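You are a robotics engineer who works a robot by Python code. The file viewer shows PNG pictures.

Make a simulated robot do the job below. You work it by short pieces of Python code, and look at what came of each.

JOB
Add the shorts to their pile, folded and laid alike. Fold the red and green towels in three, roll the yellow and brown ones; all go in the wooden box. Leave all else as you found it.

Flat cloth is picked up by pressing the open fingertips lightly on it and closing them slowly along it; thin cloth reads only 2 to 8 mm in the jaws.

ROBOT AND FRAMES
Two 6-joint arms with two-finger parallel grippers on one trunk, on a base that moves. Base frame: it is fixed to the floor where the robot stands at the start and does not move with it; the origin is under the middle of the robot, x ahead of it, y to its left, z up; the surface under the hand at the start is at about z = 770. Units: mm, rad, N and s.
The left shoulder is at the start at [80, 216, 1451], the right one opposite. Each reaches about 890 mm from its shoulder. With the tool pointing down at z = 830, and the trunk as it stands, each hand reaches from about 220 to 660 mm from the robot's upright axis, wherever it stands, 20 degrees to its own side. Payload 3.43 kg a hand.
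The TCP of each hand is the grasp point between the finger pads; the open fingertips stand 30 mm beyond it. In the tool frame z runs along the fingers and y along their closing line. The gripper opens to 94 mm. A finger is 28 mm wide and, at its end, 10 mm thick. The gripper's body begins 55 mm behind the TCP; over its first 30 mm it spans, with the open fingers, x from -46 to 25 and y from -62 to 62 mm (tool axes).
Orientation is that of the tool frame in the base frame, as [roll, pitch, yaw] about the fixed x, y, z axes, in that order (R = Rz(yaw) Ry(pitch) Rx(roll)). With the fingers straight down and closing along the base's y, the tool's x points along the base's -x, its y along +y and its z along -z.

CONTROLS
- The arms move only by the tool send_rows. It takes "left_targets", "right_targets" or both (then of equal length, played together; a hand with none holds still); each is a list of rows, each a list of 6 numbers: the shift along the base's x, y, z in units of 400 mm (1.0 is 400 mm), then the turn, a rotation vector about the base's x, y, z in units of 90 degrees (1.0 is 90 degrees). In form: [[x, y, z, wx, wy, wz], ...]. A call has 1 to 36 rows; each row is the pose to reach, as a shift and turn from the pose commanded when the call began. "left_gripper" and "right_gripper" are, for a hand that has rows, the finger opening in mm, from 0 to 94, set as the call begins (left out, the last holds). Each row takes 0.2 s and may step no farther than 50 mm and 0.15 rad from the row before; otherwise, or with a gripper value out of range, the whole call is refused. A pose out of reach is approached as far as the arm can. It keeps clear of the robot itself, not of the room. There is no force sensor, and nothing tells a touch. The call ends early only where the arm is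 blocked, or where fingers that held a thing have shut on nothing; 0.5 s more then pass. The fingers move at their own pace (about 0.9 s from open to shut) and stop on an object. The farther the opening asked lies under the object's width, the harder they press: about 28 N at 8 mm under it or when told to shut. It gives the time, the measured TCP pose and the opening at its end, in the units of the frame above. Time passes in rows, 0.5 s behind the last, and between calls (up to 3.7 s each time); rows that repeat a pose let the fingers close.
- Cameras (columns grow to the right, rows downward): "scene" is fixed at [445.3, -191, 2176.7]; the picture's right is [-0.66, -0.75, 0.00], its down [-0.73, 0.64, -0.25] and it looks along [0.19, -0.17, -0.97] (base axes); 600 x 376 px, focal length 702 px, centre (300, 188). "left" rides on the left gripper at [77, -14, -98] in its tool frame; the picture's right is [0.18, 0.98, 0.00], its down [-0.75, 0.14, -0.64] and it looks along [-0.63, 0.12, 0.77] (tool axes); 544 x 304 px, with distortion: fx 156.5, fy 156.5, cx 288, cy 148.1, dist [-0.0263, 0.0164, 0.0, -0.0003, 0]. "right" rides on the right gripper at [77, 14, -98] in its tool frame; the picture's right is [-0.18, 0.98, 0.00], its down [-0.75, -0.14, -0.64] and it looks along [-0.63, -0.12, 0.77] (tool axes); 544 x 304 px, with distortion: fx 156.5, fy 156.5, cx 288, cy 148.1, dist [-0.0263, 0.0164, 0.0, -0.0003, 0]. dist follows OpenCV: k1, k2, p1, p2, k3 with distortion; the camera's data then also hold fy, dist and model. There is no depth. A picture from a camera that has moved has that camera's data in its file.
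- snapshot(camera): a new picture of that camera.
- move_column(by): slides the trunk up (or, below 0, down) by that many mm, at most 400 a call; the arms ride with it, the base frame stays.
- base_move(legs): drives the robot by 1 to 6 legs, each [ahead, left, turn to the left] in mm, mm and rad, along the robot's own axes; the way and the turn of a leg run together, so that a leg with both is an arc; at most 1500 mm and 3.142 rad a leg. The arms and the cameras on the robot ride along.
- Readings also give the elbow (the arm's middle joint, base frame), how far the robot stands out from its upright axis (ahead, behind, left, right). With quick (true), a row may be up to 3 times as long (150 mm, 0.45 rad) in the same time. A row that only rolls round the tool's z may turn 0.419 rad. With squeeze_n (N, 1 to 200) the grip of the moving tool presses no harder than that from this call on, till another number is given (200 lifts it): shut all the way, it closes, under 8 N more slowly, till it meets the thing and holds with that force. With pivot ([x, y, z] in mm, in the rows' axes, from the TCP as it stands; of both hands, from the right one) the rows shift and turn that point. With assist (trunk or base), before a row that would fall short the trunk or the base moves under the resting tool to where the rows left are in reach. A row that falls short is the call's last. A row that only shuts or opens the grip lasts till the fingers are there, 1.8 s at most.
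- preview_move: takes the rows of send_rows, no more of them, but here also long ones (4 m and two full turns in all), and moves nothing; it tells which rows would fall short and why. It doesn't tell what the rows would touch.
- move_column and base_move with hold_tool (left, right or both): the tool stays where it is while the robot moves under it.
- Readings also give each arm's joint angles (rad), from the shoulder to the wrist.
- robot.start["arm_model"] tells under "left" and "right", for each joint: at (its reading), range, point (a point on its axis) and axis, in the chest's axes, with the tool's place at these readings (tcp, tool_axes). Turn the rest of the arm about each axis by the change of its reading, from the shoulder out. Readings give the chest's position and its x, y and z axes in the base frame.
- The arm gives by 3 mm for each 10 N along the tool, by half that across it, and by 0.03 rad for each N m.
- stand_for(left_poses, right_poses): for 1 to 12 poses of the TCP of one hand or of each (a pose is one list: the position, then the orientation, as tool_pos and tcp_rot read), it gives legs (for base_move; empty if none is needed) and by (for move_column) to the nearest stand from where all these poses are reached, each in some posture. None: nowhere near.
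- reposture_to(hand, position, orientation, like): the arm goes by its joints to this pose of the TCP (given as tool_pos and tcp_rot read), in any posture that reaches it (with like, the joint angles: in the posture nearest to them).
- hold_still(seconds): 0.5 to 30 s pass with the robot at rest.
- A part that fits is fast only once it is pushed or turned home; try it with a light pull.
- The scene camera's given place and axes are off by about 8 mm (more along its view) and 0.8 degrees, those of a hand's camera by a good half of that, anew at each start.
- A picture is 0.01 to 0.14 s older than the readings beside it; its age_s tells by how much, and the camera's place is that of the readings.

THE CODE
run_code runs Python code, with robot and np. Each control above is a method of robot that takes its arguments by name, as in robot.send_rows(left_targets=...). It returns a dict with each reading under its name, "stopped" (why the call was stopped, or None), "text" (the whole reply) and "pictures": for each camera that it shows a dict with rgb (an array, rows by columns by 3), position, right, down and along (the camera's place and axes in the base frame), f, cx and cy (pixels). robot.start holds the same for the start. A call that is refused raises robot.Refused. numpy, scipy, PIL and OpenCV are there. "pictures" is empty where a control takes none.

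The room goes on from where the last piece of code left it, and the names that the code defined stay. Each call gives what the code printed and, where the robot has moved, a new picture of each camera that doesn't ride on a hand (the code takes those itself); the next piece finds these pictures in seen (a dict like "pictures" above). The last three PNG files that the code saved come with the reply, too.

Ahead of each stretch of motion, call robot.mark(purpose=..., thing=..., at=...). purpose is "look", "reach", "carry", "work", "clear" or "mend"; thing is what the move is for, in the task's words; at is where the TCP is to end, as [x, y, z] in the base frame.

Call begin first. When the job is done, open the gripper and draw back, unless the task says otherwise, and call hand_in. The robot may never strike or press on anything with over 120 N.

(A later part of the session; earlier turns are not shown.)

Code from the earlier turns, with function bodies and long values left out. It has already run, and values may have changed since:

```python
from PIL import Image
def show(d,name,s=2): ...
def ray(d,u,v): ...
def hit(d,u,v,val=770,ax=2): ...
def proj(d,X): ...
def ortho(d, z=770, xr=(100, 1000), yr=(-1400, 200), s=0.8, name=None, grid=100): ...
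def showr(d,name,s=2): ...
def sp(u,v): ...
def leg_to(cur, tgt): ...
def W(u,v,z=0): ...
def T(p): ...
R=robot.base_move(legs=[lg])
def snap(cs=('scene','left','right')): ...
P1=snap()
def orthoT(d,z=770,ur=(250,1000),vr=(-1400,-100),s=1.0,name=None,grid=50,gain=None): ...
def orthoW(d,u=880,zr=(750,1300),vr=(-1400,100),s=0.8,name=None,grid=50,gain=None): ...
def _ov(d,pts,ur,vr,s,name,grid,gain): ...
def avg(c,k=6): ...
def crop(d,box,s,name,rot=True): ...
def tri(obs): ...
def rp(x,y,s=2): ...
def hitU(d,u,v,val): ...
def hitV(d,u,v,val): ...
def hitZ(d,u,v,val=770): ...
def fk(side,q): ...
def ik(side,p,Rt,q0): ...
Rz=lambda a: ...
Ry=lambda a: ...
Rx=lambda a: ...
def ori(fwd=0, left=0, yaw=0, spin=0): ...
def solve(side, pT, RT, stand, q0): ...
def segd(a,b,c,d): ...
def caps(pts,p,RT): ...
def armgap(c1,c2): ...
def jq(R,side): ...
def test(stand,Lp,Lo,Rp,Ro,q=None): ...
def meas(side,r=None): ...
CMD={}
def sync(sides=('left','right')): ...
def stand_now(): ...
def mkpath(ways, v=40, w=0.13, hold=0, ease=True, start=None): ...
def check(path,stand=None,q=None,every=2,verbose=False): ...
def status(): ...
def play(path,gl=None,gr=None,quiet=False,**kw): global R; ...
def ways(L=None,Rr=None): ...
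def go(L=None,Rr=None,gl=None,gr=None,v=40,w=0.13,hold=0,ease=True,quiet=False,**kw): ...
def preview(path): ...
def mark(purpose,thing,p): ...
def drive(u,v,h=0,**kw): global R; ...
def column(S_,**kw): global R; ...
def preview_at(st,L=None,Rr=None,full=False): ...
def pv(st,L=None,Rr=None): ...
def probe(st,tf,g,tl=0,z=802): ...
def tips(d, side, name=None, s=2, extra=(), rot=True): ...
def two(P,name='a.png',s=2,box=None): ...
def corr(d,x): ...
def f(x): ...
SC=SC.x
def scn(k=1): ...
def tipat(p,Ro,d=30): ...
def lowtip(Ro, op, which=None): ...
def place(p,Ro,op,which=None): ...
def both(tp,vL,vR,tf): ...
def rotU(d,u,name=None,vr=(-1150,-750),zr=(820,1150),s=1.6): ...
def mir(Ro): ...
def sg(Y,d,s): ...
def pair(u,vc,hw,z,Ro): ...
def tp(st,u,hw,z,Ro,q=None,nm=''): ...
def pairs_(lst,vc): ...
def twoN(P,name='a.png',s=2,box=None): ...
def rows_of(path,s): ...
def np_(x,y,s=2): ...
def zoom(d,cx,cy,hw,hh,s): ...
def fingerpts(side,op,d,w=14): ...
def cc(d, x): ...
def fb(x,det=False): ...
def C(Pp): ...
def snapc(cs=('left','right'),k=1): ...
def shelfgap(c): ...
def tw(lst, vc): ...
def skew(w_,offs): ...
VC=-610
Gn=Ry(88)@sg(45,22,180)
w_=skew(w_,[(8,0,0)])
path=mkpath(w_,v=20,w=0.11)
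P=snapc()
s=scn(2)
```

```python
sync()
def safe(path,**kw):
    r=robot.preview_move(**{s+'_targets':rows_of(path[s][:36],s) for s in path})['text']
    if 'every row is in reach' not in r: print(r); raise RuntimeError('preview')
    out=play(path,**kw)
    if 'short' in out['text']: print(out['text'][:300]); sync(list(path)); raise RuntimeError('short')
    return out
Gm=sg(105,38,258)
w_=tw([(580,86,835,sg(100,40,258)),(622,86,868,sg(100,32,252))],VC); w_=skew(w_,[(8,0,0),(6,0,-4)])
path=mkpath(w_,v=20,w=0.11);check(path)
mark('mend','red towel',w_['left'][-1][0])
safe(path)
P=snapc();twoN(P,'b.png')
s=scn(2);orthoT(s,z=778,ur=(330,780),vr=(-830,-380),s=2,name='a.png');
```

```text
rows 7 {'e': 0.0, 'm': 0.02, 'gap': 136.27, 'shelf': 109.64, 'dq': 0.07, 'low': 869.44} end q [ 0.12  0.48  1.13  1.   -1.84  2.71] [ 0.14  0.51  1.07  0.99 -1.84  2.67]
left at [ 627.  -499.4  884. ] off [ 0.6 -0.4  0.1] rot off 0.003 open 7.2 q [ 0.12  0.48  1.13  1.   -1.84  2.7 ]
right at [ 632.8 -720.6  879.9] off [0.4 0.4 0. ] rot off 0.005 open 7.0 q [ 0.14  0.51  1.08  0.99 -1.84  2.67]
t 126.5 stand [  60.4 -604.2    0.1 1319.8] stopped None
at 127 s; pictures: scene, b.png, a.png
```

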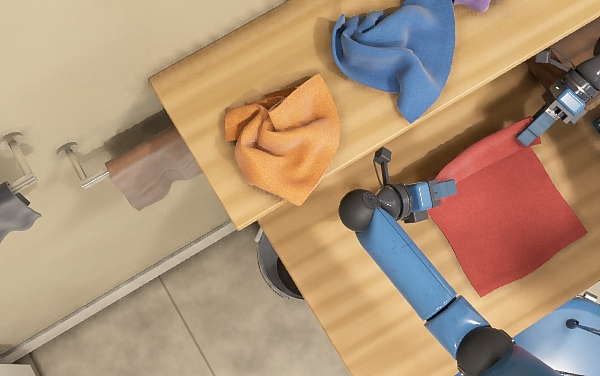

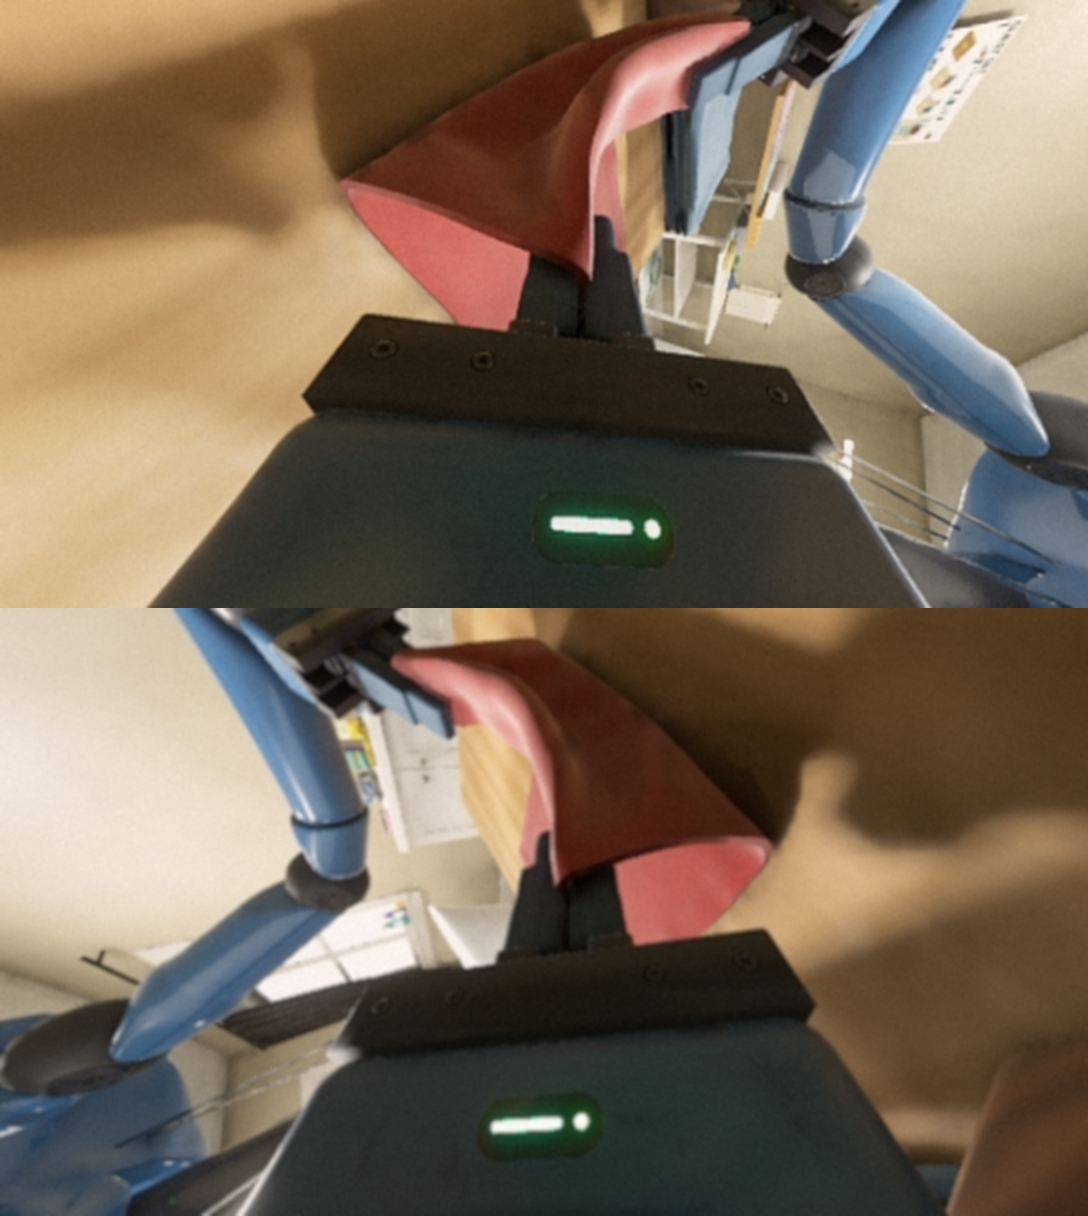

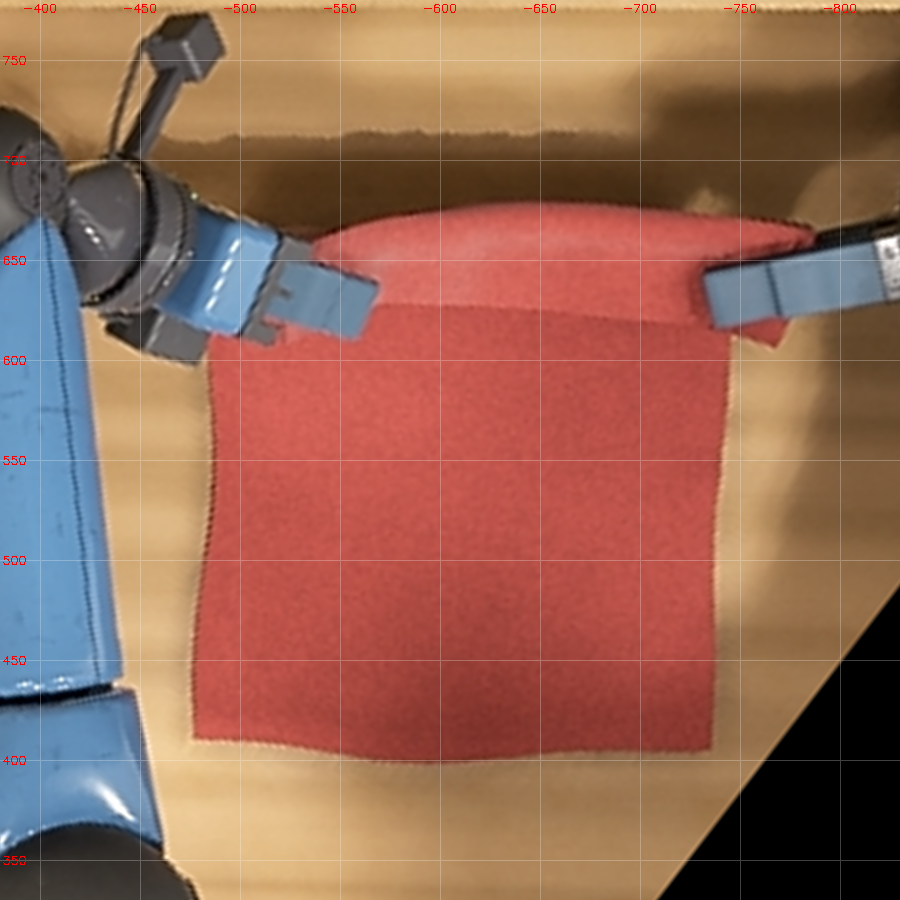

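```python
print(hitZ(P['left'],*np_(342,187),778).round(),hitZ(P['right'],*np_(772,850-608),778).round())
for x,y in [(342,187),(380,190),(450,222),(530,254),(590,282)]: print(hitV(P['left'],*np_(x,y),-487).round())
print('corner R',tri([(s,(534.5,150)),(P['left'],np_(672,112))]))
```

```text
[ 665. -484.  778.] [ 647. -742.  778.]
[ 662. -487.  768.]
[ 664. -487.  804.]
[ 655. -487.  841.]
[ 647. -487.  878.]
[ 641. -487.  900.]
corner R (array([ 597., -719.,  845.]), [2.7, 2.7])
at 127 s; pictures: none, as the robot has not moved
```

```python
w_=tw([(660,86,846,sg(98,30,252)),(680,86,830,sg(96,30,252)),(655,86,832,sg(98,29,256)),(615,86,820,sg(102,28,260)),(586,86,806,sg(104,28,263))],VC); w_=skew(w_,[(6,0,-6),(6,0,-8),(6,0,-5),(6,0,-2),(6,0,0)])
path=mkpath(w_,v=18,w=0.11);check(path)
mark('work','red towel',w_['left'][-1][0])
safe(path)
P=snapc();twoN(P,'b.png')
s=scn(2);orthoT(s,z=778,ur=(330,780),vr=(-830,-380),s=2,name='a.png');
```

```text
rows 11 {'e': 22.61, 'm': 0.0, 'gap': 139.04, 'shelf': 112.41, 'dq': 0.23, 'low': 849.38} end q [ 0.13  0.47  0.91  1.   -1.8   2.67] [ 0.15  0.88  0.03  0.95 -1.64  2.27]
left at [ 591.4 -496.3  820. ] off [-1.   2.  -0.1] rot off 0.009 open 7.2 q [ 0.13  0.47  0.9   1.01 -1.8   2.66]
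right at [ 611.5 -720.3  835.3] off [13.1  1.4 15.2] rot off 0.094 open 7.0 q [ 0.14  0.51  0.93  0.94 -1.82  2.66]
t 129.5 stand [  57.9 -601.3    0.1 1320. ] stopped None
at 130 s; pictures: scene, b.png, a.png
```

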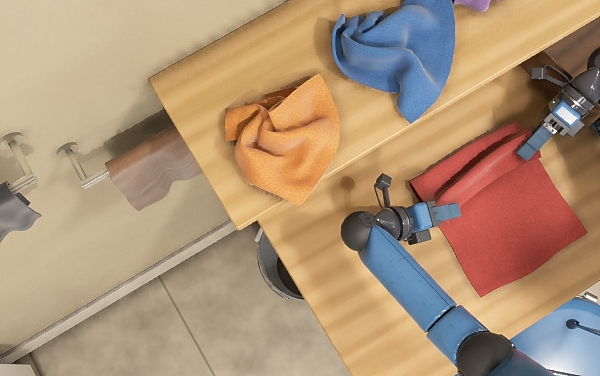

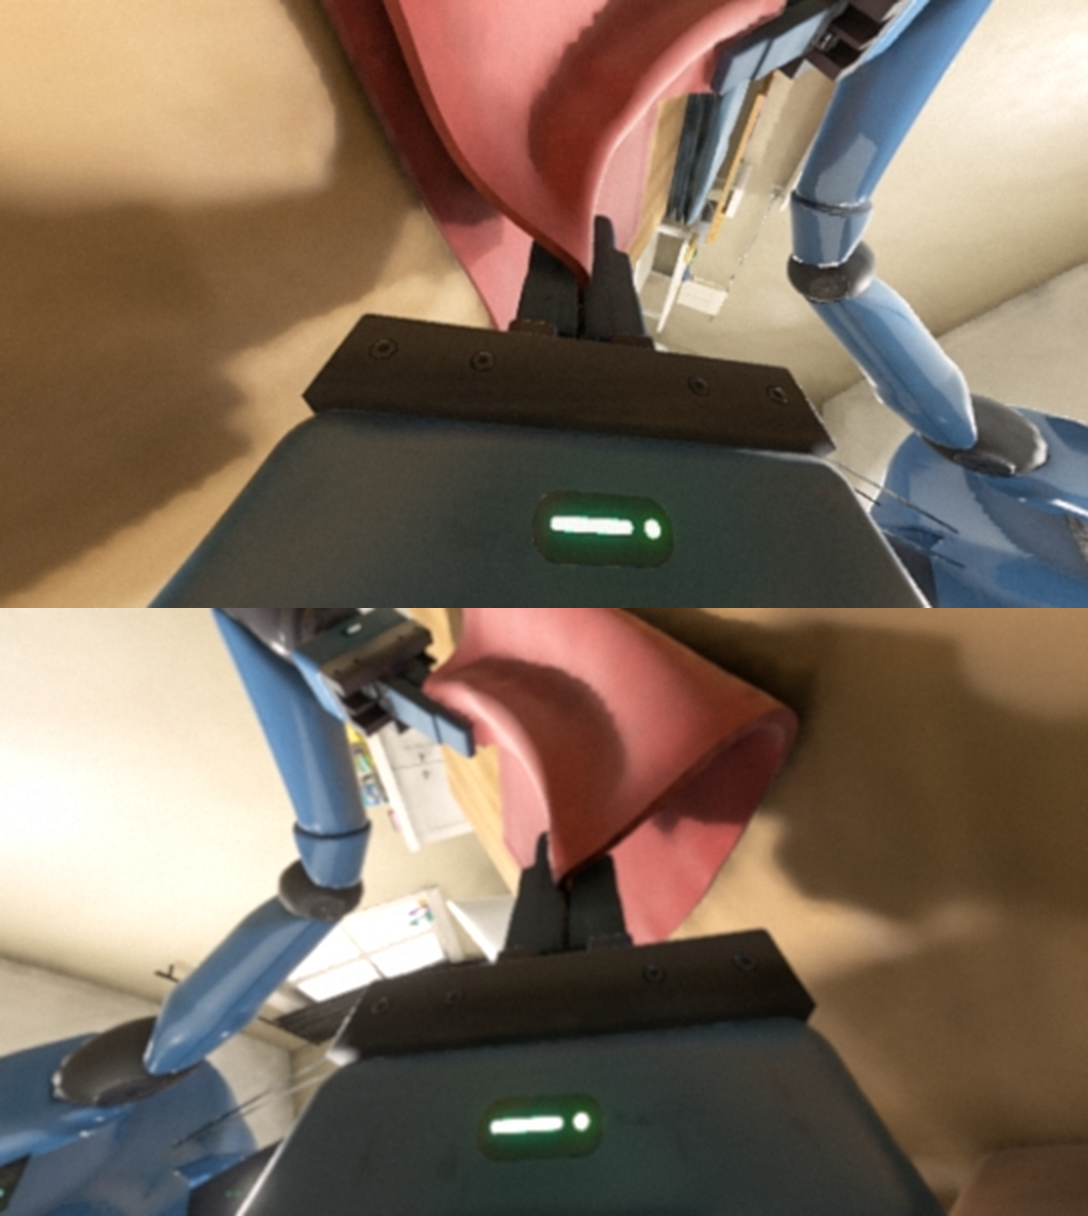

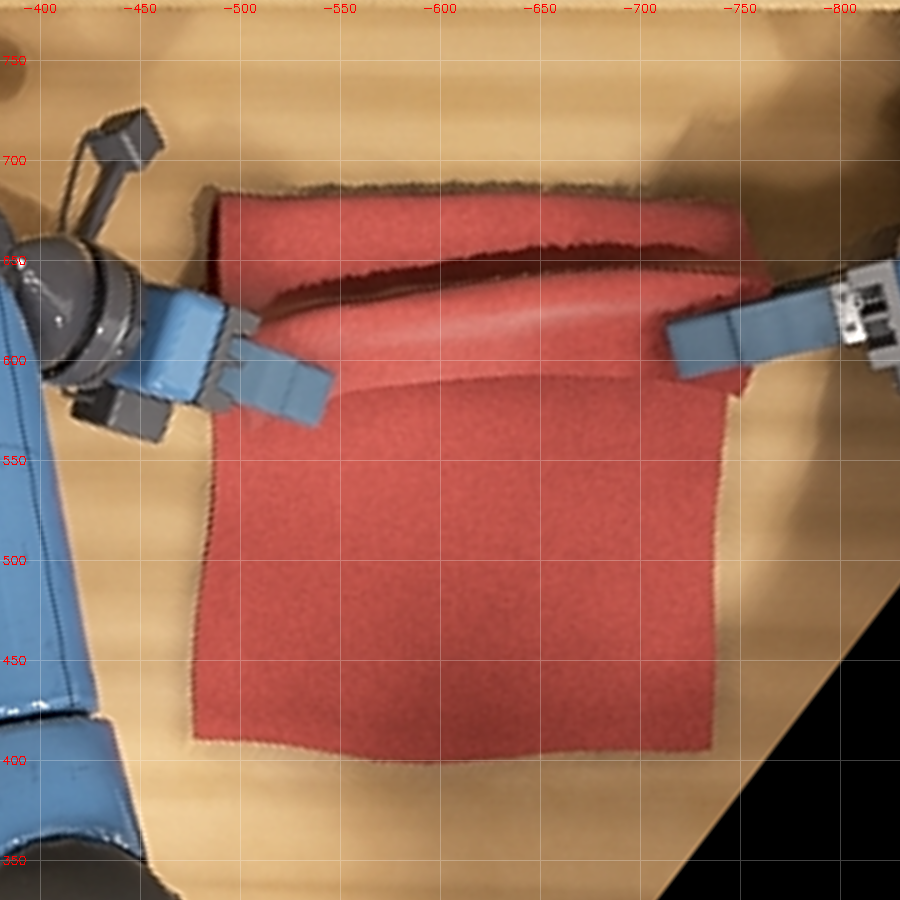

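```python
w_=tw([(592,86,812,sg(102,42,262))],VC); w_=skew(w_,[(6,0,2)])
path=mkpath(w_,v=18,w=0.09)
mark('mend','red towel',w_['right'][-1][0])
safe(path)
P=snapc();twoN(P,'b.png')
s=scn(3);a=orthoT(s,z=772,ur=(500,780),vr=(-1050,-650),s=2)
b=orthoT(corr(P1['scene'],SC),z=772,ur=(500,780),vr=(-1050,-650),s=2)
Image.fromarray(np.vstack([a,b])).save('a.png')
```

```text
left at [ 596.8 -502.6  831.4] off [ 0.2 -0.4 -0.7] rot off 0.009 open 7.2 q [ 0.07  0.39  1.2   0.83 -1.8   2.83]
right at [ 617.8 -718.   848.9] off [15.1 -0.2 14.8] rot off 0.088 open 7.0 q [ 0.07  0.44  1.21  0.76 -1.83  2.81]
t 132.6 stand [  60.5 -604.2    0.1 1319.7] stopped None
at 133 s; pictures: scene, b.png, a.png
```

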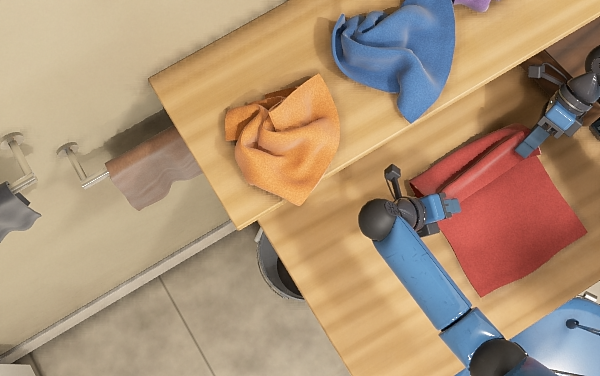

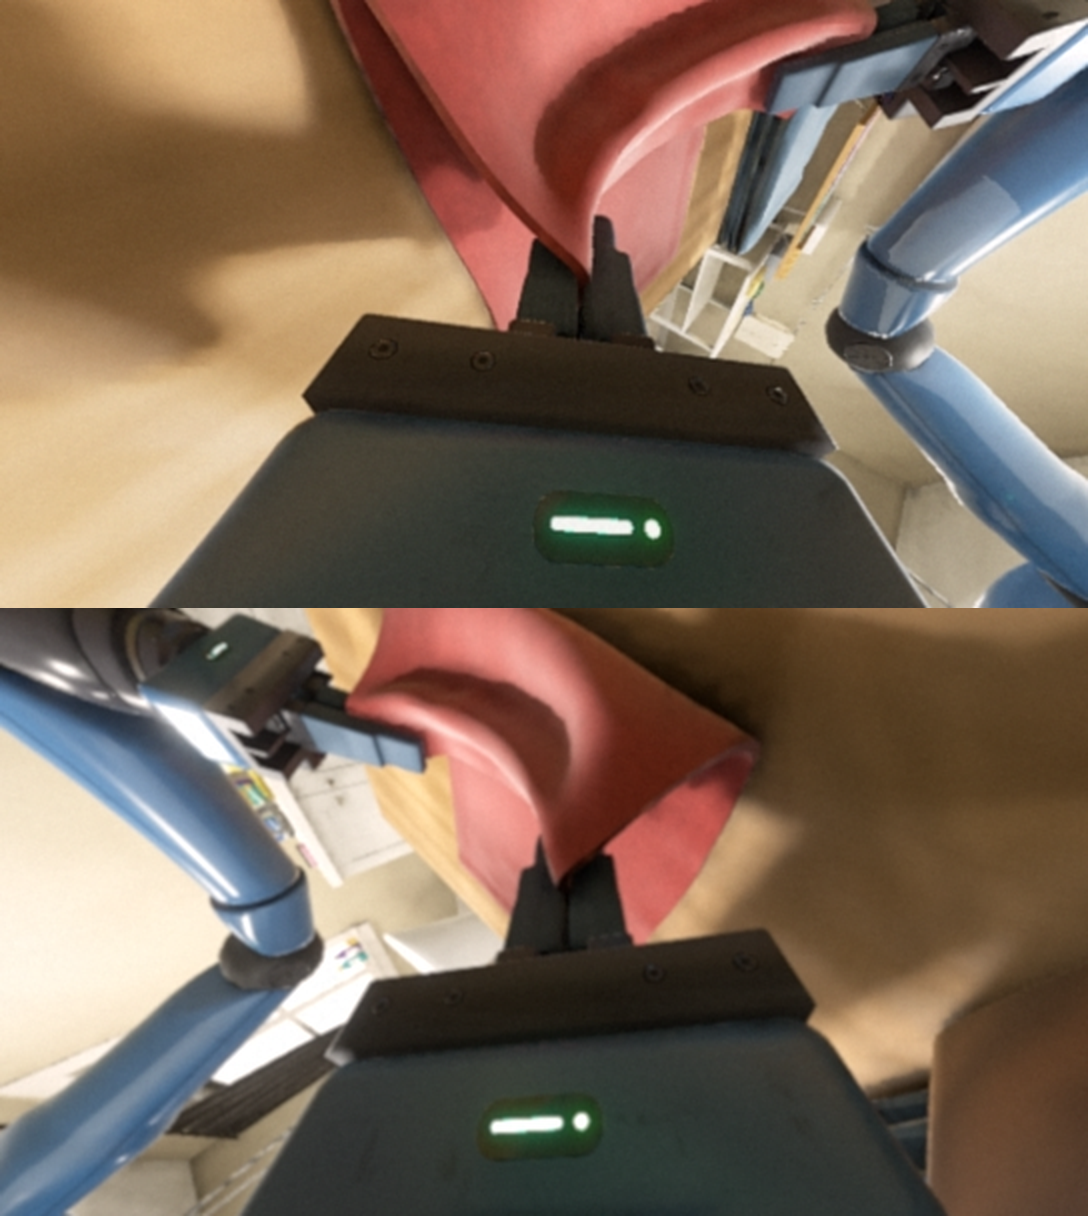

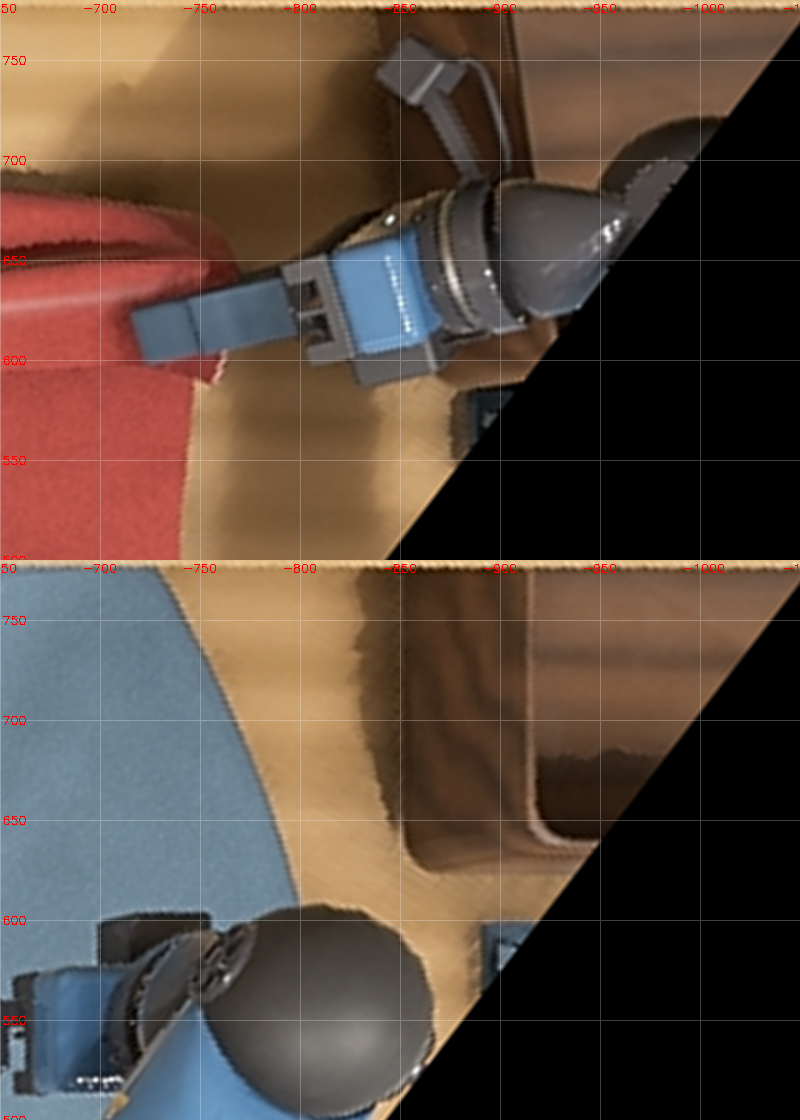

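```python
sync()
OBS={'box':([590,-1195,700],[860,-835,882]),'pile':([315,-1210,700],[610,-875,835])}
def bodypts(pts,p,r,op=94):
    out=[]
    for x in(-46,25):
        for y in(-62,0,62):
            for z in(-55,-85,-120): out.append((p+r@np.array([x,y*(1 if z>-100 else .8),z]),0))
    for z in(-130,-160,-185,-205): out.append((p+r@np.array([0,0,z]),48))
    out.append((p+r@np.array([77,0,-105]),34))
    for t in np.linspace(0,1,8): out.append((pts[3]+(pts[5]-pts[3])*t,50))
    return out
def obsgap(path,stand=None,q=None,every=1):
    st=stand or stand_now(); res={}
    for s in path:
        qq=(q or {}).get(s,jq(R,s))
        for p,r in path[s][::every]+path[s][-1:]:
            a=solve(s,p,r,st,qq); qq=a[0]
            for X,rad in bodypts(a[3],p,r):
                for k,(lo,hi) in OBS.items():
                    d=np.linalg.norm(np.maximum(np.maximum(np.array(lo)-X,X-np.array(hi)),0))-rad; res[s[0]+k]=min(res.get(s[0]+k,1e9),d)
                if X[0]>300 and -1220<X[1]<-175: res[s[0]+'table']=min(res.get(s[0]+'table',1e9),X[2]-rad-770)
    print({k:round(v) for k,v in res.items()}); return res
Gr=sg(102,44,262)
w_=tw([(588,86,809,Gr)],VC); w_=skew(w_,[(4,0,0)])
path=mkpath(w_,v=14,w=0.09);obsgap(path)
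mark('work','red towel',w_['right'][-1][0])
safe(path)
w_=tw([(586,96,818,Gr),(580,128,842,Gr),(575,150,870,sg(100,48,255))],VC)
path=mkpath(w_,v=14); path={s:[(CMD[s][0]+[0,0,1],CMD[s][1])]+path[s] for s in path}
obsgap(path)
mark('clear','red towel',w_['left'][-1][0])
safe(path,gl=34,gr=34,squeeze_n=200)
P=snapc();twoN(P,'b.png')
s=scn(2);orthoT(s,z=778,ur=(330,780),vr=(-1000,-380),s=2,name='a.png');
```

```text
{'lbox': 325, 'lpile': 372, 'ltable': 48, 'rbox': -2, 'rpile': 45, 'rtable': 49}
left at [ 593.2 -503.3  829.2] off [ 0.7 -0.4 -0.6] rot off 0.005 open 7.2 q [ 0.06  0.37  1.24  0.79 -1.79  2.84]
right at [ 596.2 -717.   829.5] off [-0.3  0.1 -0.3] rot off 0.008 open 7.0 q [ 0.09  0.38  1.23  0.79 -1.8   2.82]
t 133.9 stand [  60.6 -604.2    0.1 1319.7] stopped None
{'lbox': 325, 'lpile': 372, 'ltable': 50, 'rbox': -1, 'rpile': 29, 'rtable': 50}
right hand would fall short: row 10 (row 10: joint 5 at its end (1 is at the shoulder); short by 7.0 mm and 0.017 rad; the last pose is in reach with the trunk moved by 50.0 mm; with assist the robot looks for a place from which the rows are in reach)
Traceback (most recent call last):
  File "code69", line 33, in <module>
    safe(path,gl=34,gr=34,squeeze_n=200)
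    ~~~~^^^^^^^^^^^^^^^^^^^^^^^^^^^^^^^^
  File "code65", line 5, in safe
    if 'every row is in reach' not in r: print(r); raise RuntimeError('preview')
                                                   ^^^^^^^^^^^^^^^^^^^^^^^^^^^^^
RuntimeError: preview
at 134 s; pictures: scene
```

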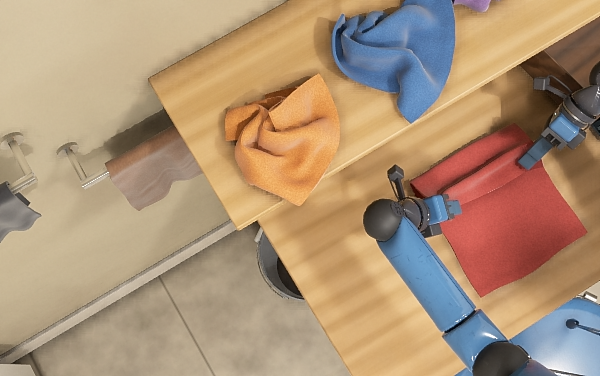

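```python
w_=tw([(586,96,820,Gr),(578,124,850,sg(98,44,258)),(560,138,880,sg(85,48,245))],VC)
path=mkpath(w_,v=14); path={s:[(CMD[s][0]+[0,0,1],CMD[s][1])]+path[s] for s in path}
obsgap(path)
mark('clear','red towel',w_['left'][-1][0])
safe(path,gl=34,gr=34,squeeze_n=200)
P=snapc();twoN(P,'b.png')
s=scn(2);orthoT(s,z=775,ur=(330,780),vr=(-1000,-380),s=2,name='a.png');
```

```text
{'lbox': 325, 'lpile': 372, 'ltable': 50, 'rbox': -1, 'rpile': 35, 'rtable': 50}
left at [ 558.6 -451.8  901.7] off [ 0.4  0.2 -0.6] rot off 0.002 open 34.2 q [ 0.18  0.19  1.76  0.78 -1.91  2.9 ]
right at [ 558.  -767.9  902. ] off [-0.3  0.1 -0.3] rot off 0.006 open 33.9 q [ 0.21  0.19  1.76  0.79 -1.92  2.89]
t 136.4 stand [  60.3 -604.2    0.1 1319.7] stopped None
at 136 s; pictures: scene, b.png, a.png
```

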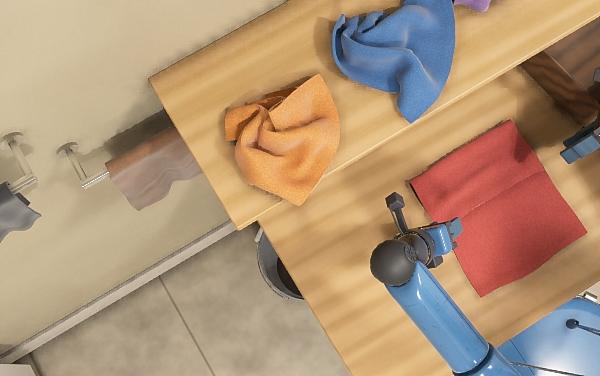

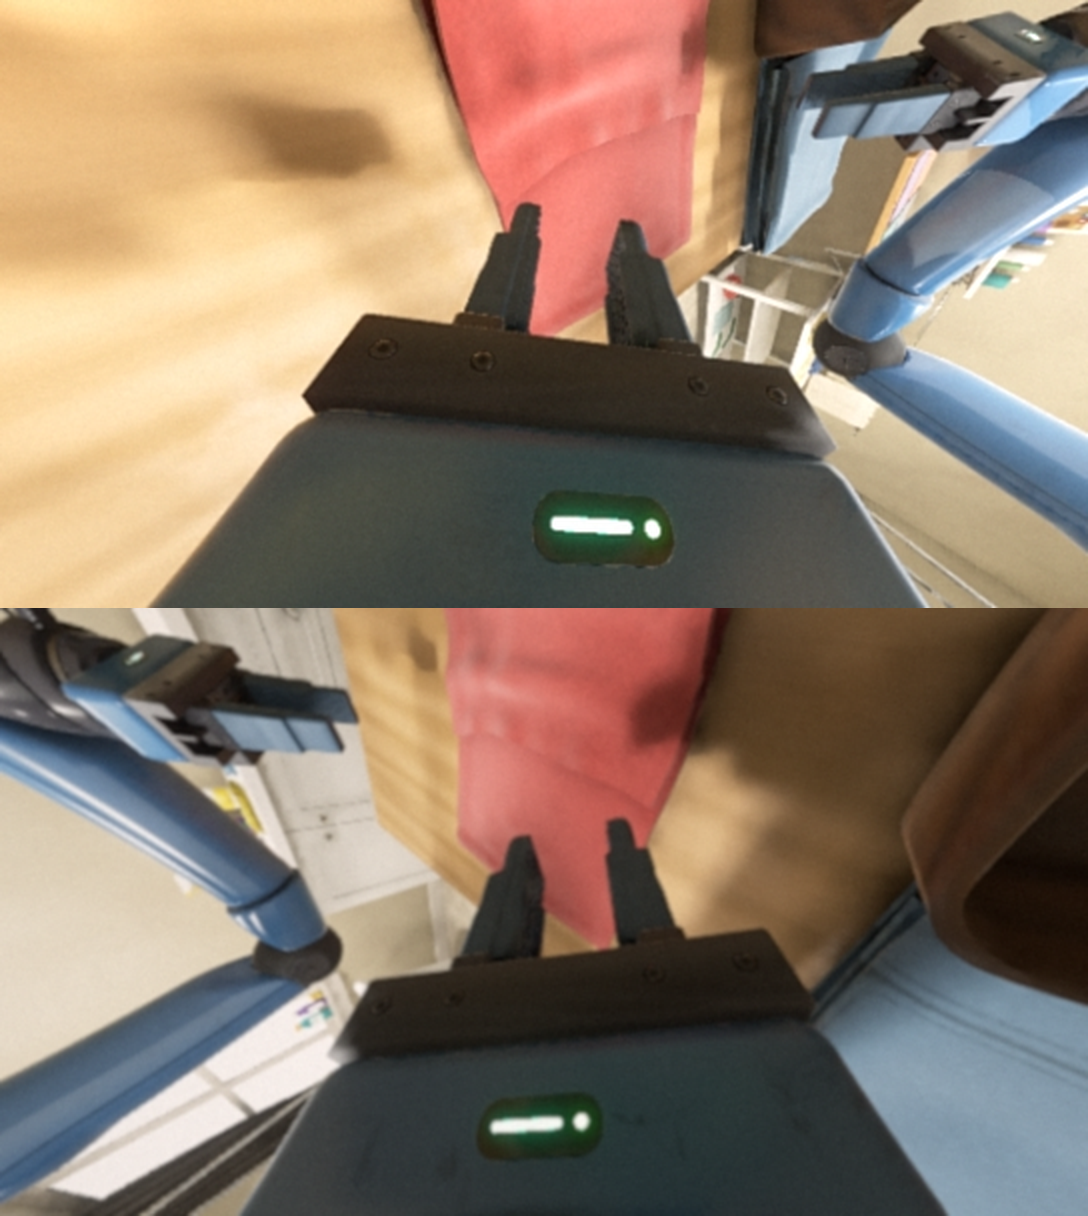

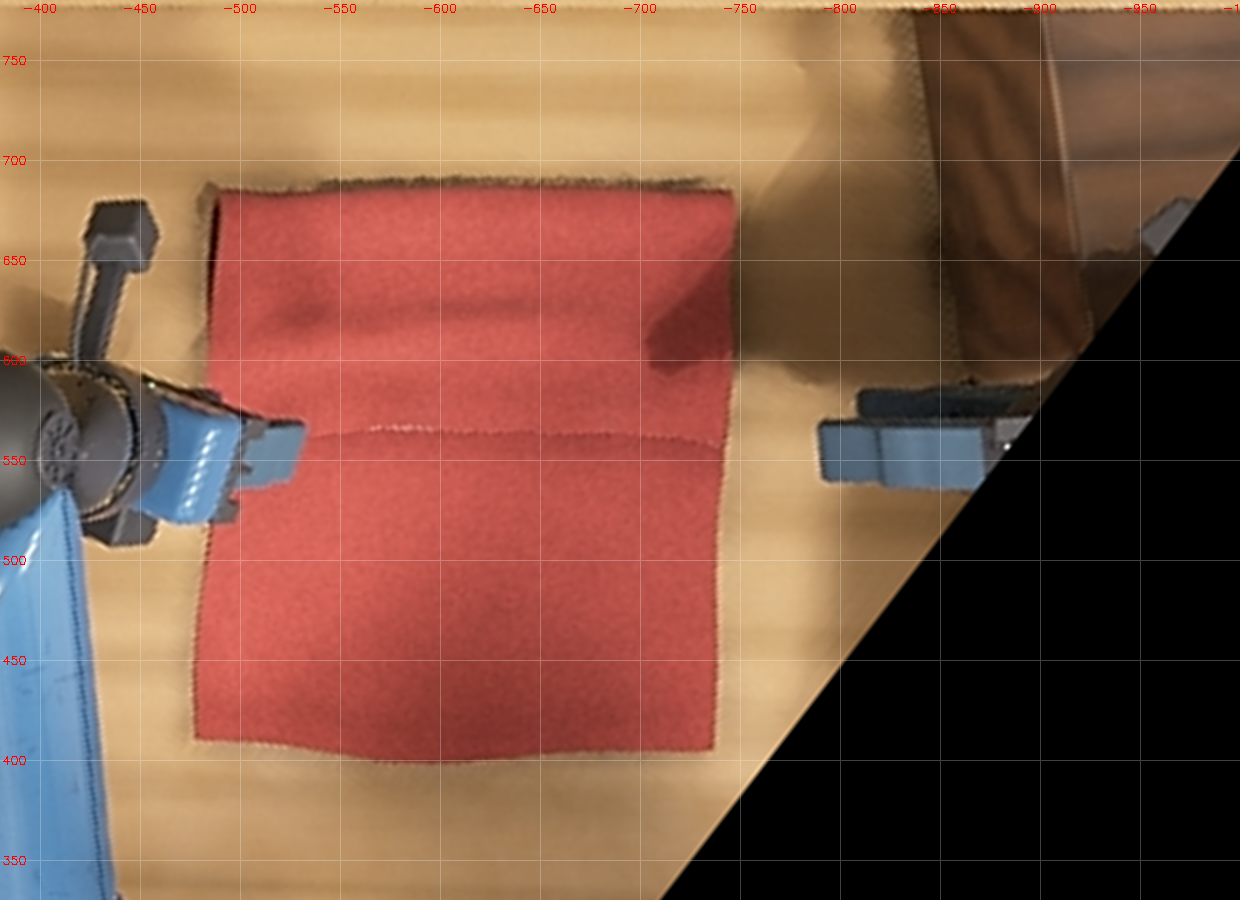

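```python
a=orthoT(P['right'],z=880,ur=(520,900),vr=(-1250,-780),s=1.3,grid=20);b=orthoT(s,z=880,ur=(520,900),vr=(-1250,-780),s=1.3,grid=20)
Image.fromarray(np.hstack([a,b])).save('a.png')
A=avg('left',4);crop(A,(340,0,480,140),6,'b.png',rot=False)
```

```text
at 136 s; pictures: a.png, b.png
```

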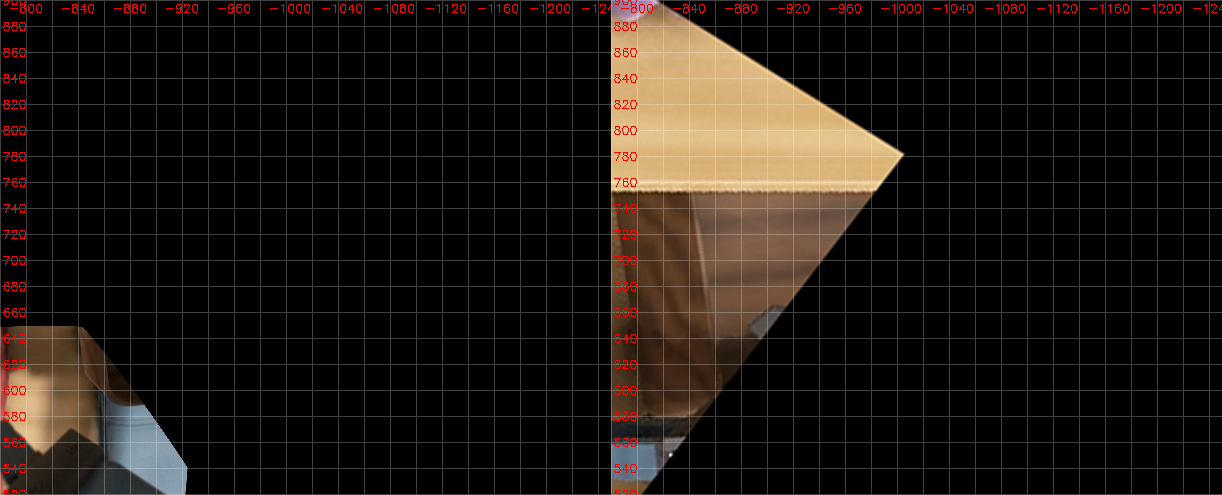

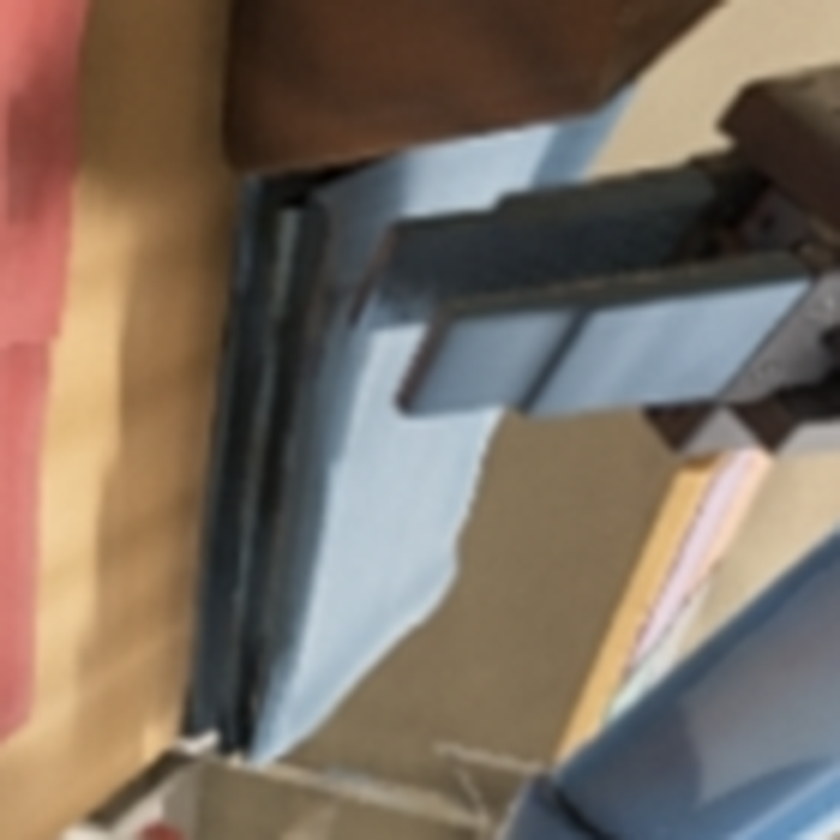

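```python
oP=ori(fwd=35,spin=90)
L=[((500,-470,905),ori(spin=80,left=-22)),((455,-495,880),ori(spin=-5,left=-8)),((420,-503,850),ori(spin=-90))]
Rr=[((490,-790,925),mir(ori(spin=80,left=-22))),((490,-850,915),mir(ori(spin=-5,left=-8,fwd=18))),(tipat((555,-888,860),oP),oP)]
path=mkpath(ways(L,Rr),w=0.14);check(path);obsgap(path,every=2)
mark('mend','wooden box',Rr[-1][0])
safe(path,gl=38,gr=0)
P=snapc();two(P,'b.png')
a=orthoT(P['right'],z=880,ur=(520,900),vr=(-1250,-780),s=1.3,grid=20);b=orthoT(P['left'],z=772,ur=(340,720),vr=(-800,-420),s=1.3,grid=20)
Image.fromarray(np.hstack([a,b])).save('a.png')
```

```text
rows 35 {'e': 32.18, 'm': 0.0, 'gap': 208.79, 'shelf': 115.42, 'dq': 0.15, 'low': 900.59} end q [-0.39 -0.1   2.11  0.   -2.   -1.18] [ 0.24 -0.15  2.14  0.14 -1.4  -1.79]
{'lbox': 301, 'lpile': 316, 'ltable': 124, 'rbox': 35, 'rpile': 59, 'rtable': 124}
left hand would fall short: row 5, 6, 7, 8, 9, 10, 11, 12, 13, 14, 15, 16, 17, 18, 19, 20, 21, 22, 23, 24, 25, 26, 27, 28, 29, 30, 31, 32, 33, 34 (row 5: joint 5 at its end (1 is at the shoulder); short by 3.0 mm and 0.052 rad; another posture of the arm reaches the last pose; with assist the robot looks for a place from which the rows are in reach)
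right hand would fall short: row 3, 4, 5, 6, 7, 8, 9, 10, 11, 12, 13, 14, 15, 16, 17, 18, 19, 20, 21, 22, 23, 24, 25, 26, 27, 28, 29, 30, 31, 32, 33, 34, 35 (row 3: joint 5 at its end (1 is at the shoulder); short by 5.0 mm and 0.052 rad; another posture of the arm reaches the last pose; with assist the robot looks for a place from which the rows are in reach)
Traceback (most recent call last):
  File "code72", line 7, in <module>
    safe(path,gl=38,gr=0)
    ~~~~^^^^^^^^^^^^^^^^^
  File "code65", line 5, in safe
    if 'every row is in reach' not in r: print(r); raise RuntimeError('preview')
                                                   ^^^^^^^^^^^^^^^^^^^^^^^^^^^^^
RuntimeError: preview
at 136 s; pictures: scene
```

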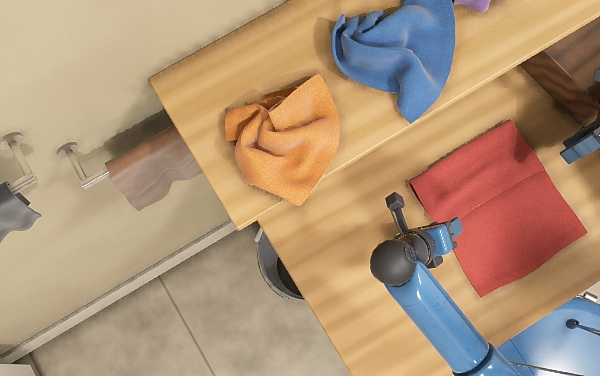

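```python
L=[((510,-470,895),ori(spin=105,left=-25,fwd=22)),((465,-495,870),ori(spin=10,left=-8,fwd=18)),((422,-503,832),ori(spin=-90,fwd=3))]
Rr=[((505,-785,915),mir(ori(spin=105,left=-25,fwd=27))),((505,-845,905),mir(ori(spin=10,left=-8,fwd=33))),(tipat((555,-888,860),oP),oP)]
path=mkpath(ways(L,Rr),w=0.145);check(path);obsgap(path,every=2)
mark('mend','wooden box',Rr[-1][0])
safe(path,gl=38,gr=0)
P=snapc();two(P,'b.png')
a=orthoT(P['right'],z=880,ur=(520,900),vr=(-1250,-780),s=1.3,grid=20);b=orthoT(P['left'],z=772,ur=(340,720),vr=(-800,-420),s=1.3,grid=20)
Image.fromarray(np.hstack([a,b])).save('a.png')
```

```text
rows 35 {'e': 0.0, 'm': 0.08, 'gap': 194.39, 'shelf': 121.63, 'dq': 0.15, 'low': 900.63} end q [-0.4  -0.14  2.08 -0.02 -1.89 -1.18] [ 0.24 -0.15  2.14  0.14 -1.4  -1.79]
{'lbox': 305, 'lpile': 314, 'ltable': 114, 'rbox': 37, 'rpile': 59, 'rtable': 124}
left at [ 422.4 -503.   831.5] off [ 0.4  0.  -0.5] rot off 0.005 open 38.2 q [-0.4  -0.14  2.08 -0.02 -1.9  -1.18]
right at [ 537.6 -887.6  884.1] off [-0.2  0.4 -0.5] rot off 0.004 open 0.0 q [ 0.24 -0.15  2.14  0.13 -1.4  -1.79]
t 143.8 stand [  60.3 -604.2    0.1 1319.7] stopped None
at 144 s; pictures: scene, b.png, a.png
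```

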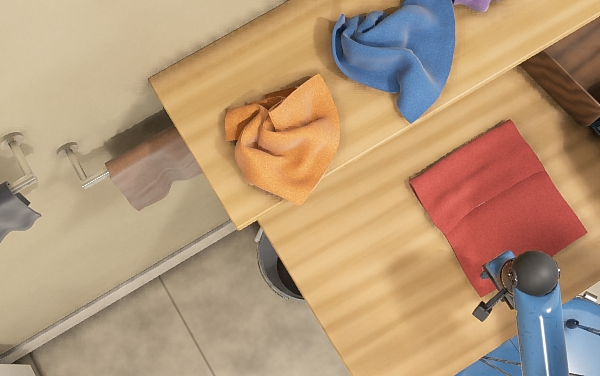

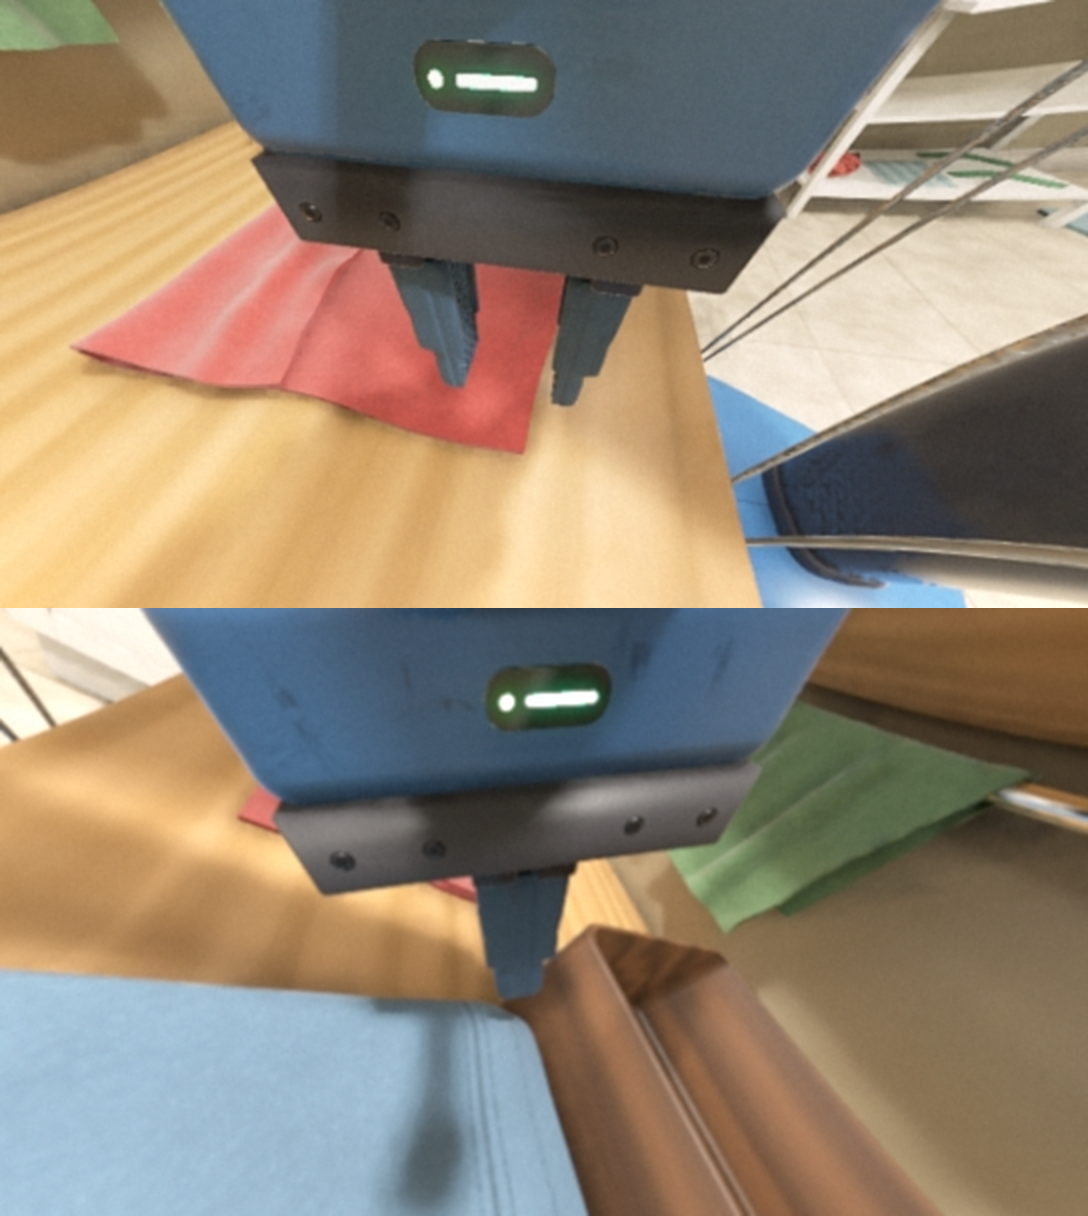

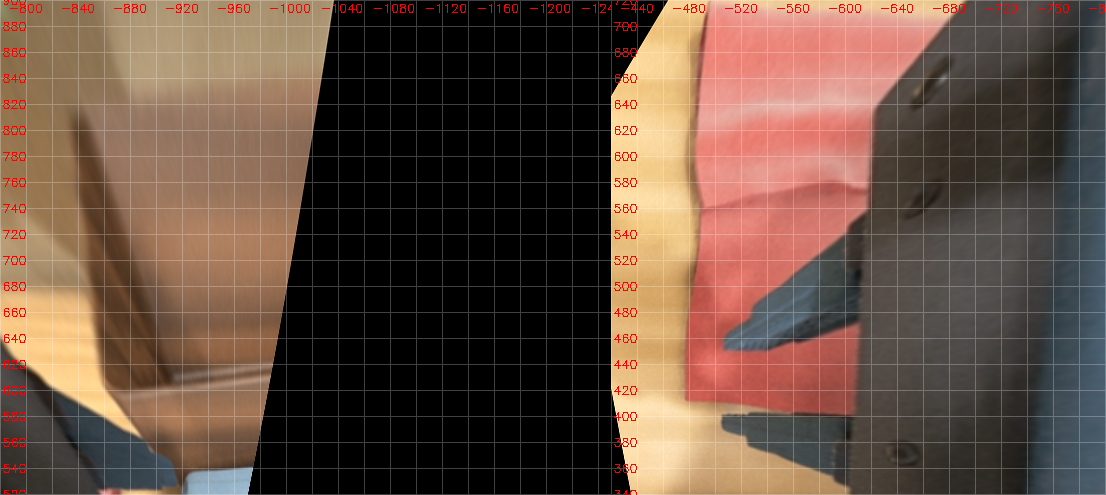

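```python
mark('mend','wooden box',tipat((617,-888,858),oP))
safe(mkpath(ways(None,[(tipat((585,-888,858),oP),oP),(tipat((617,-888,858),oP),oP)]),v=12))
P=snapc(('right',));two(P,'b.png')
s=scn(2)
a=orthoT(P['right'],z=880,ur=(520,900),vr=(-1150,-780),s=1.6,grid=20);b=orthoT(s,z=880,ur=(520,900),vr=(-1150,-780),s=1.6,grid=20)
Image.fromarray(np.hstack([a,b])).save('a.png')
```

```text
left at [ 422.1 -502.9  831.5] off [ 0.1  0.1 -0.5] rot off 0.003 open 38.2 q [-0.4  -0.14  2.08 -0.02 -1.9  -1.18]
right at [ 598.5 -887.6  882.7] off [-1.3  0.4  0.1] rot off 0.004 open 0.0 q [ 0.2   0.01  1.97  0.11 -1.38 -1.75]
t 145.5 stand [  59.8 -604.1    0.1 1319.7] stopped None
at 146 s; pictures: scene, b.png, a.png
```

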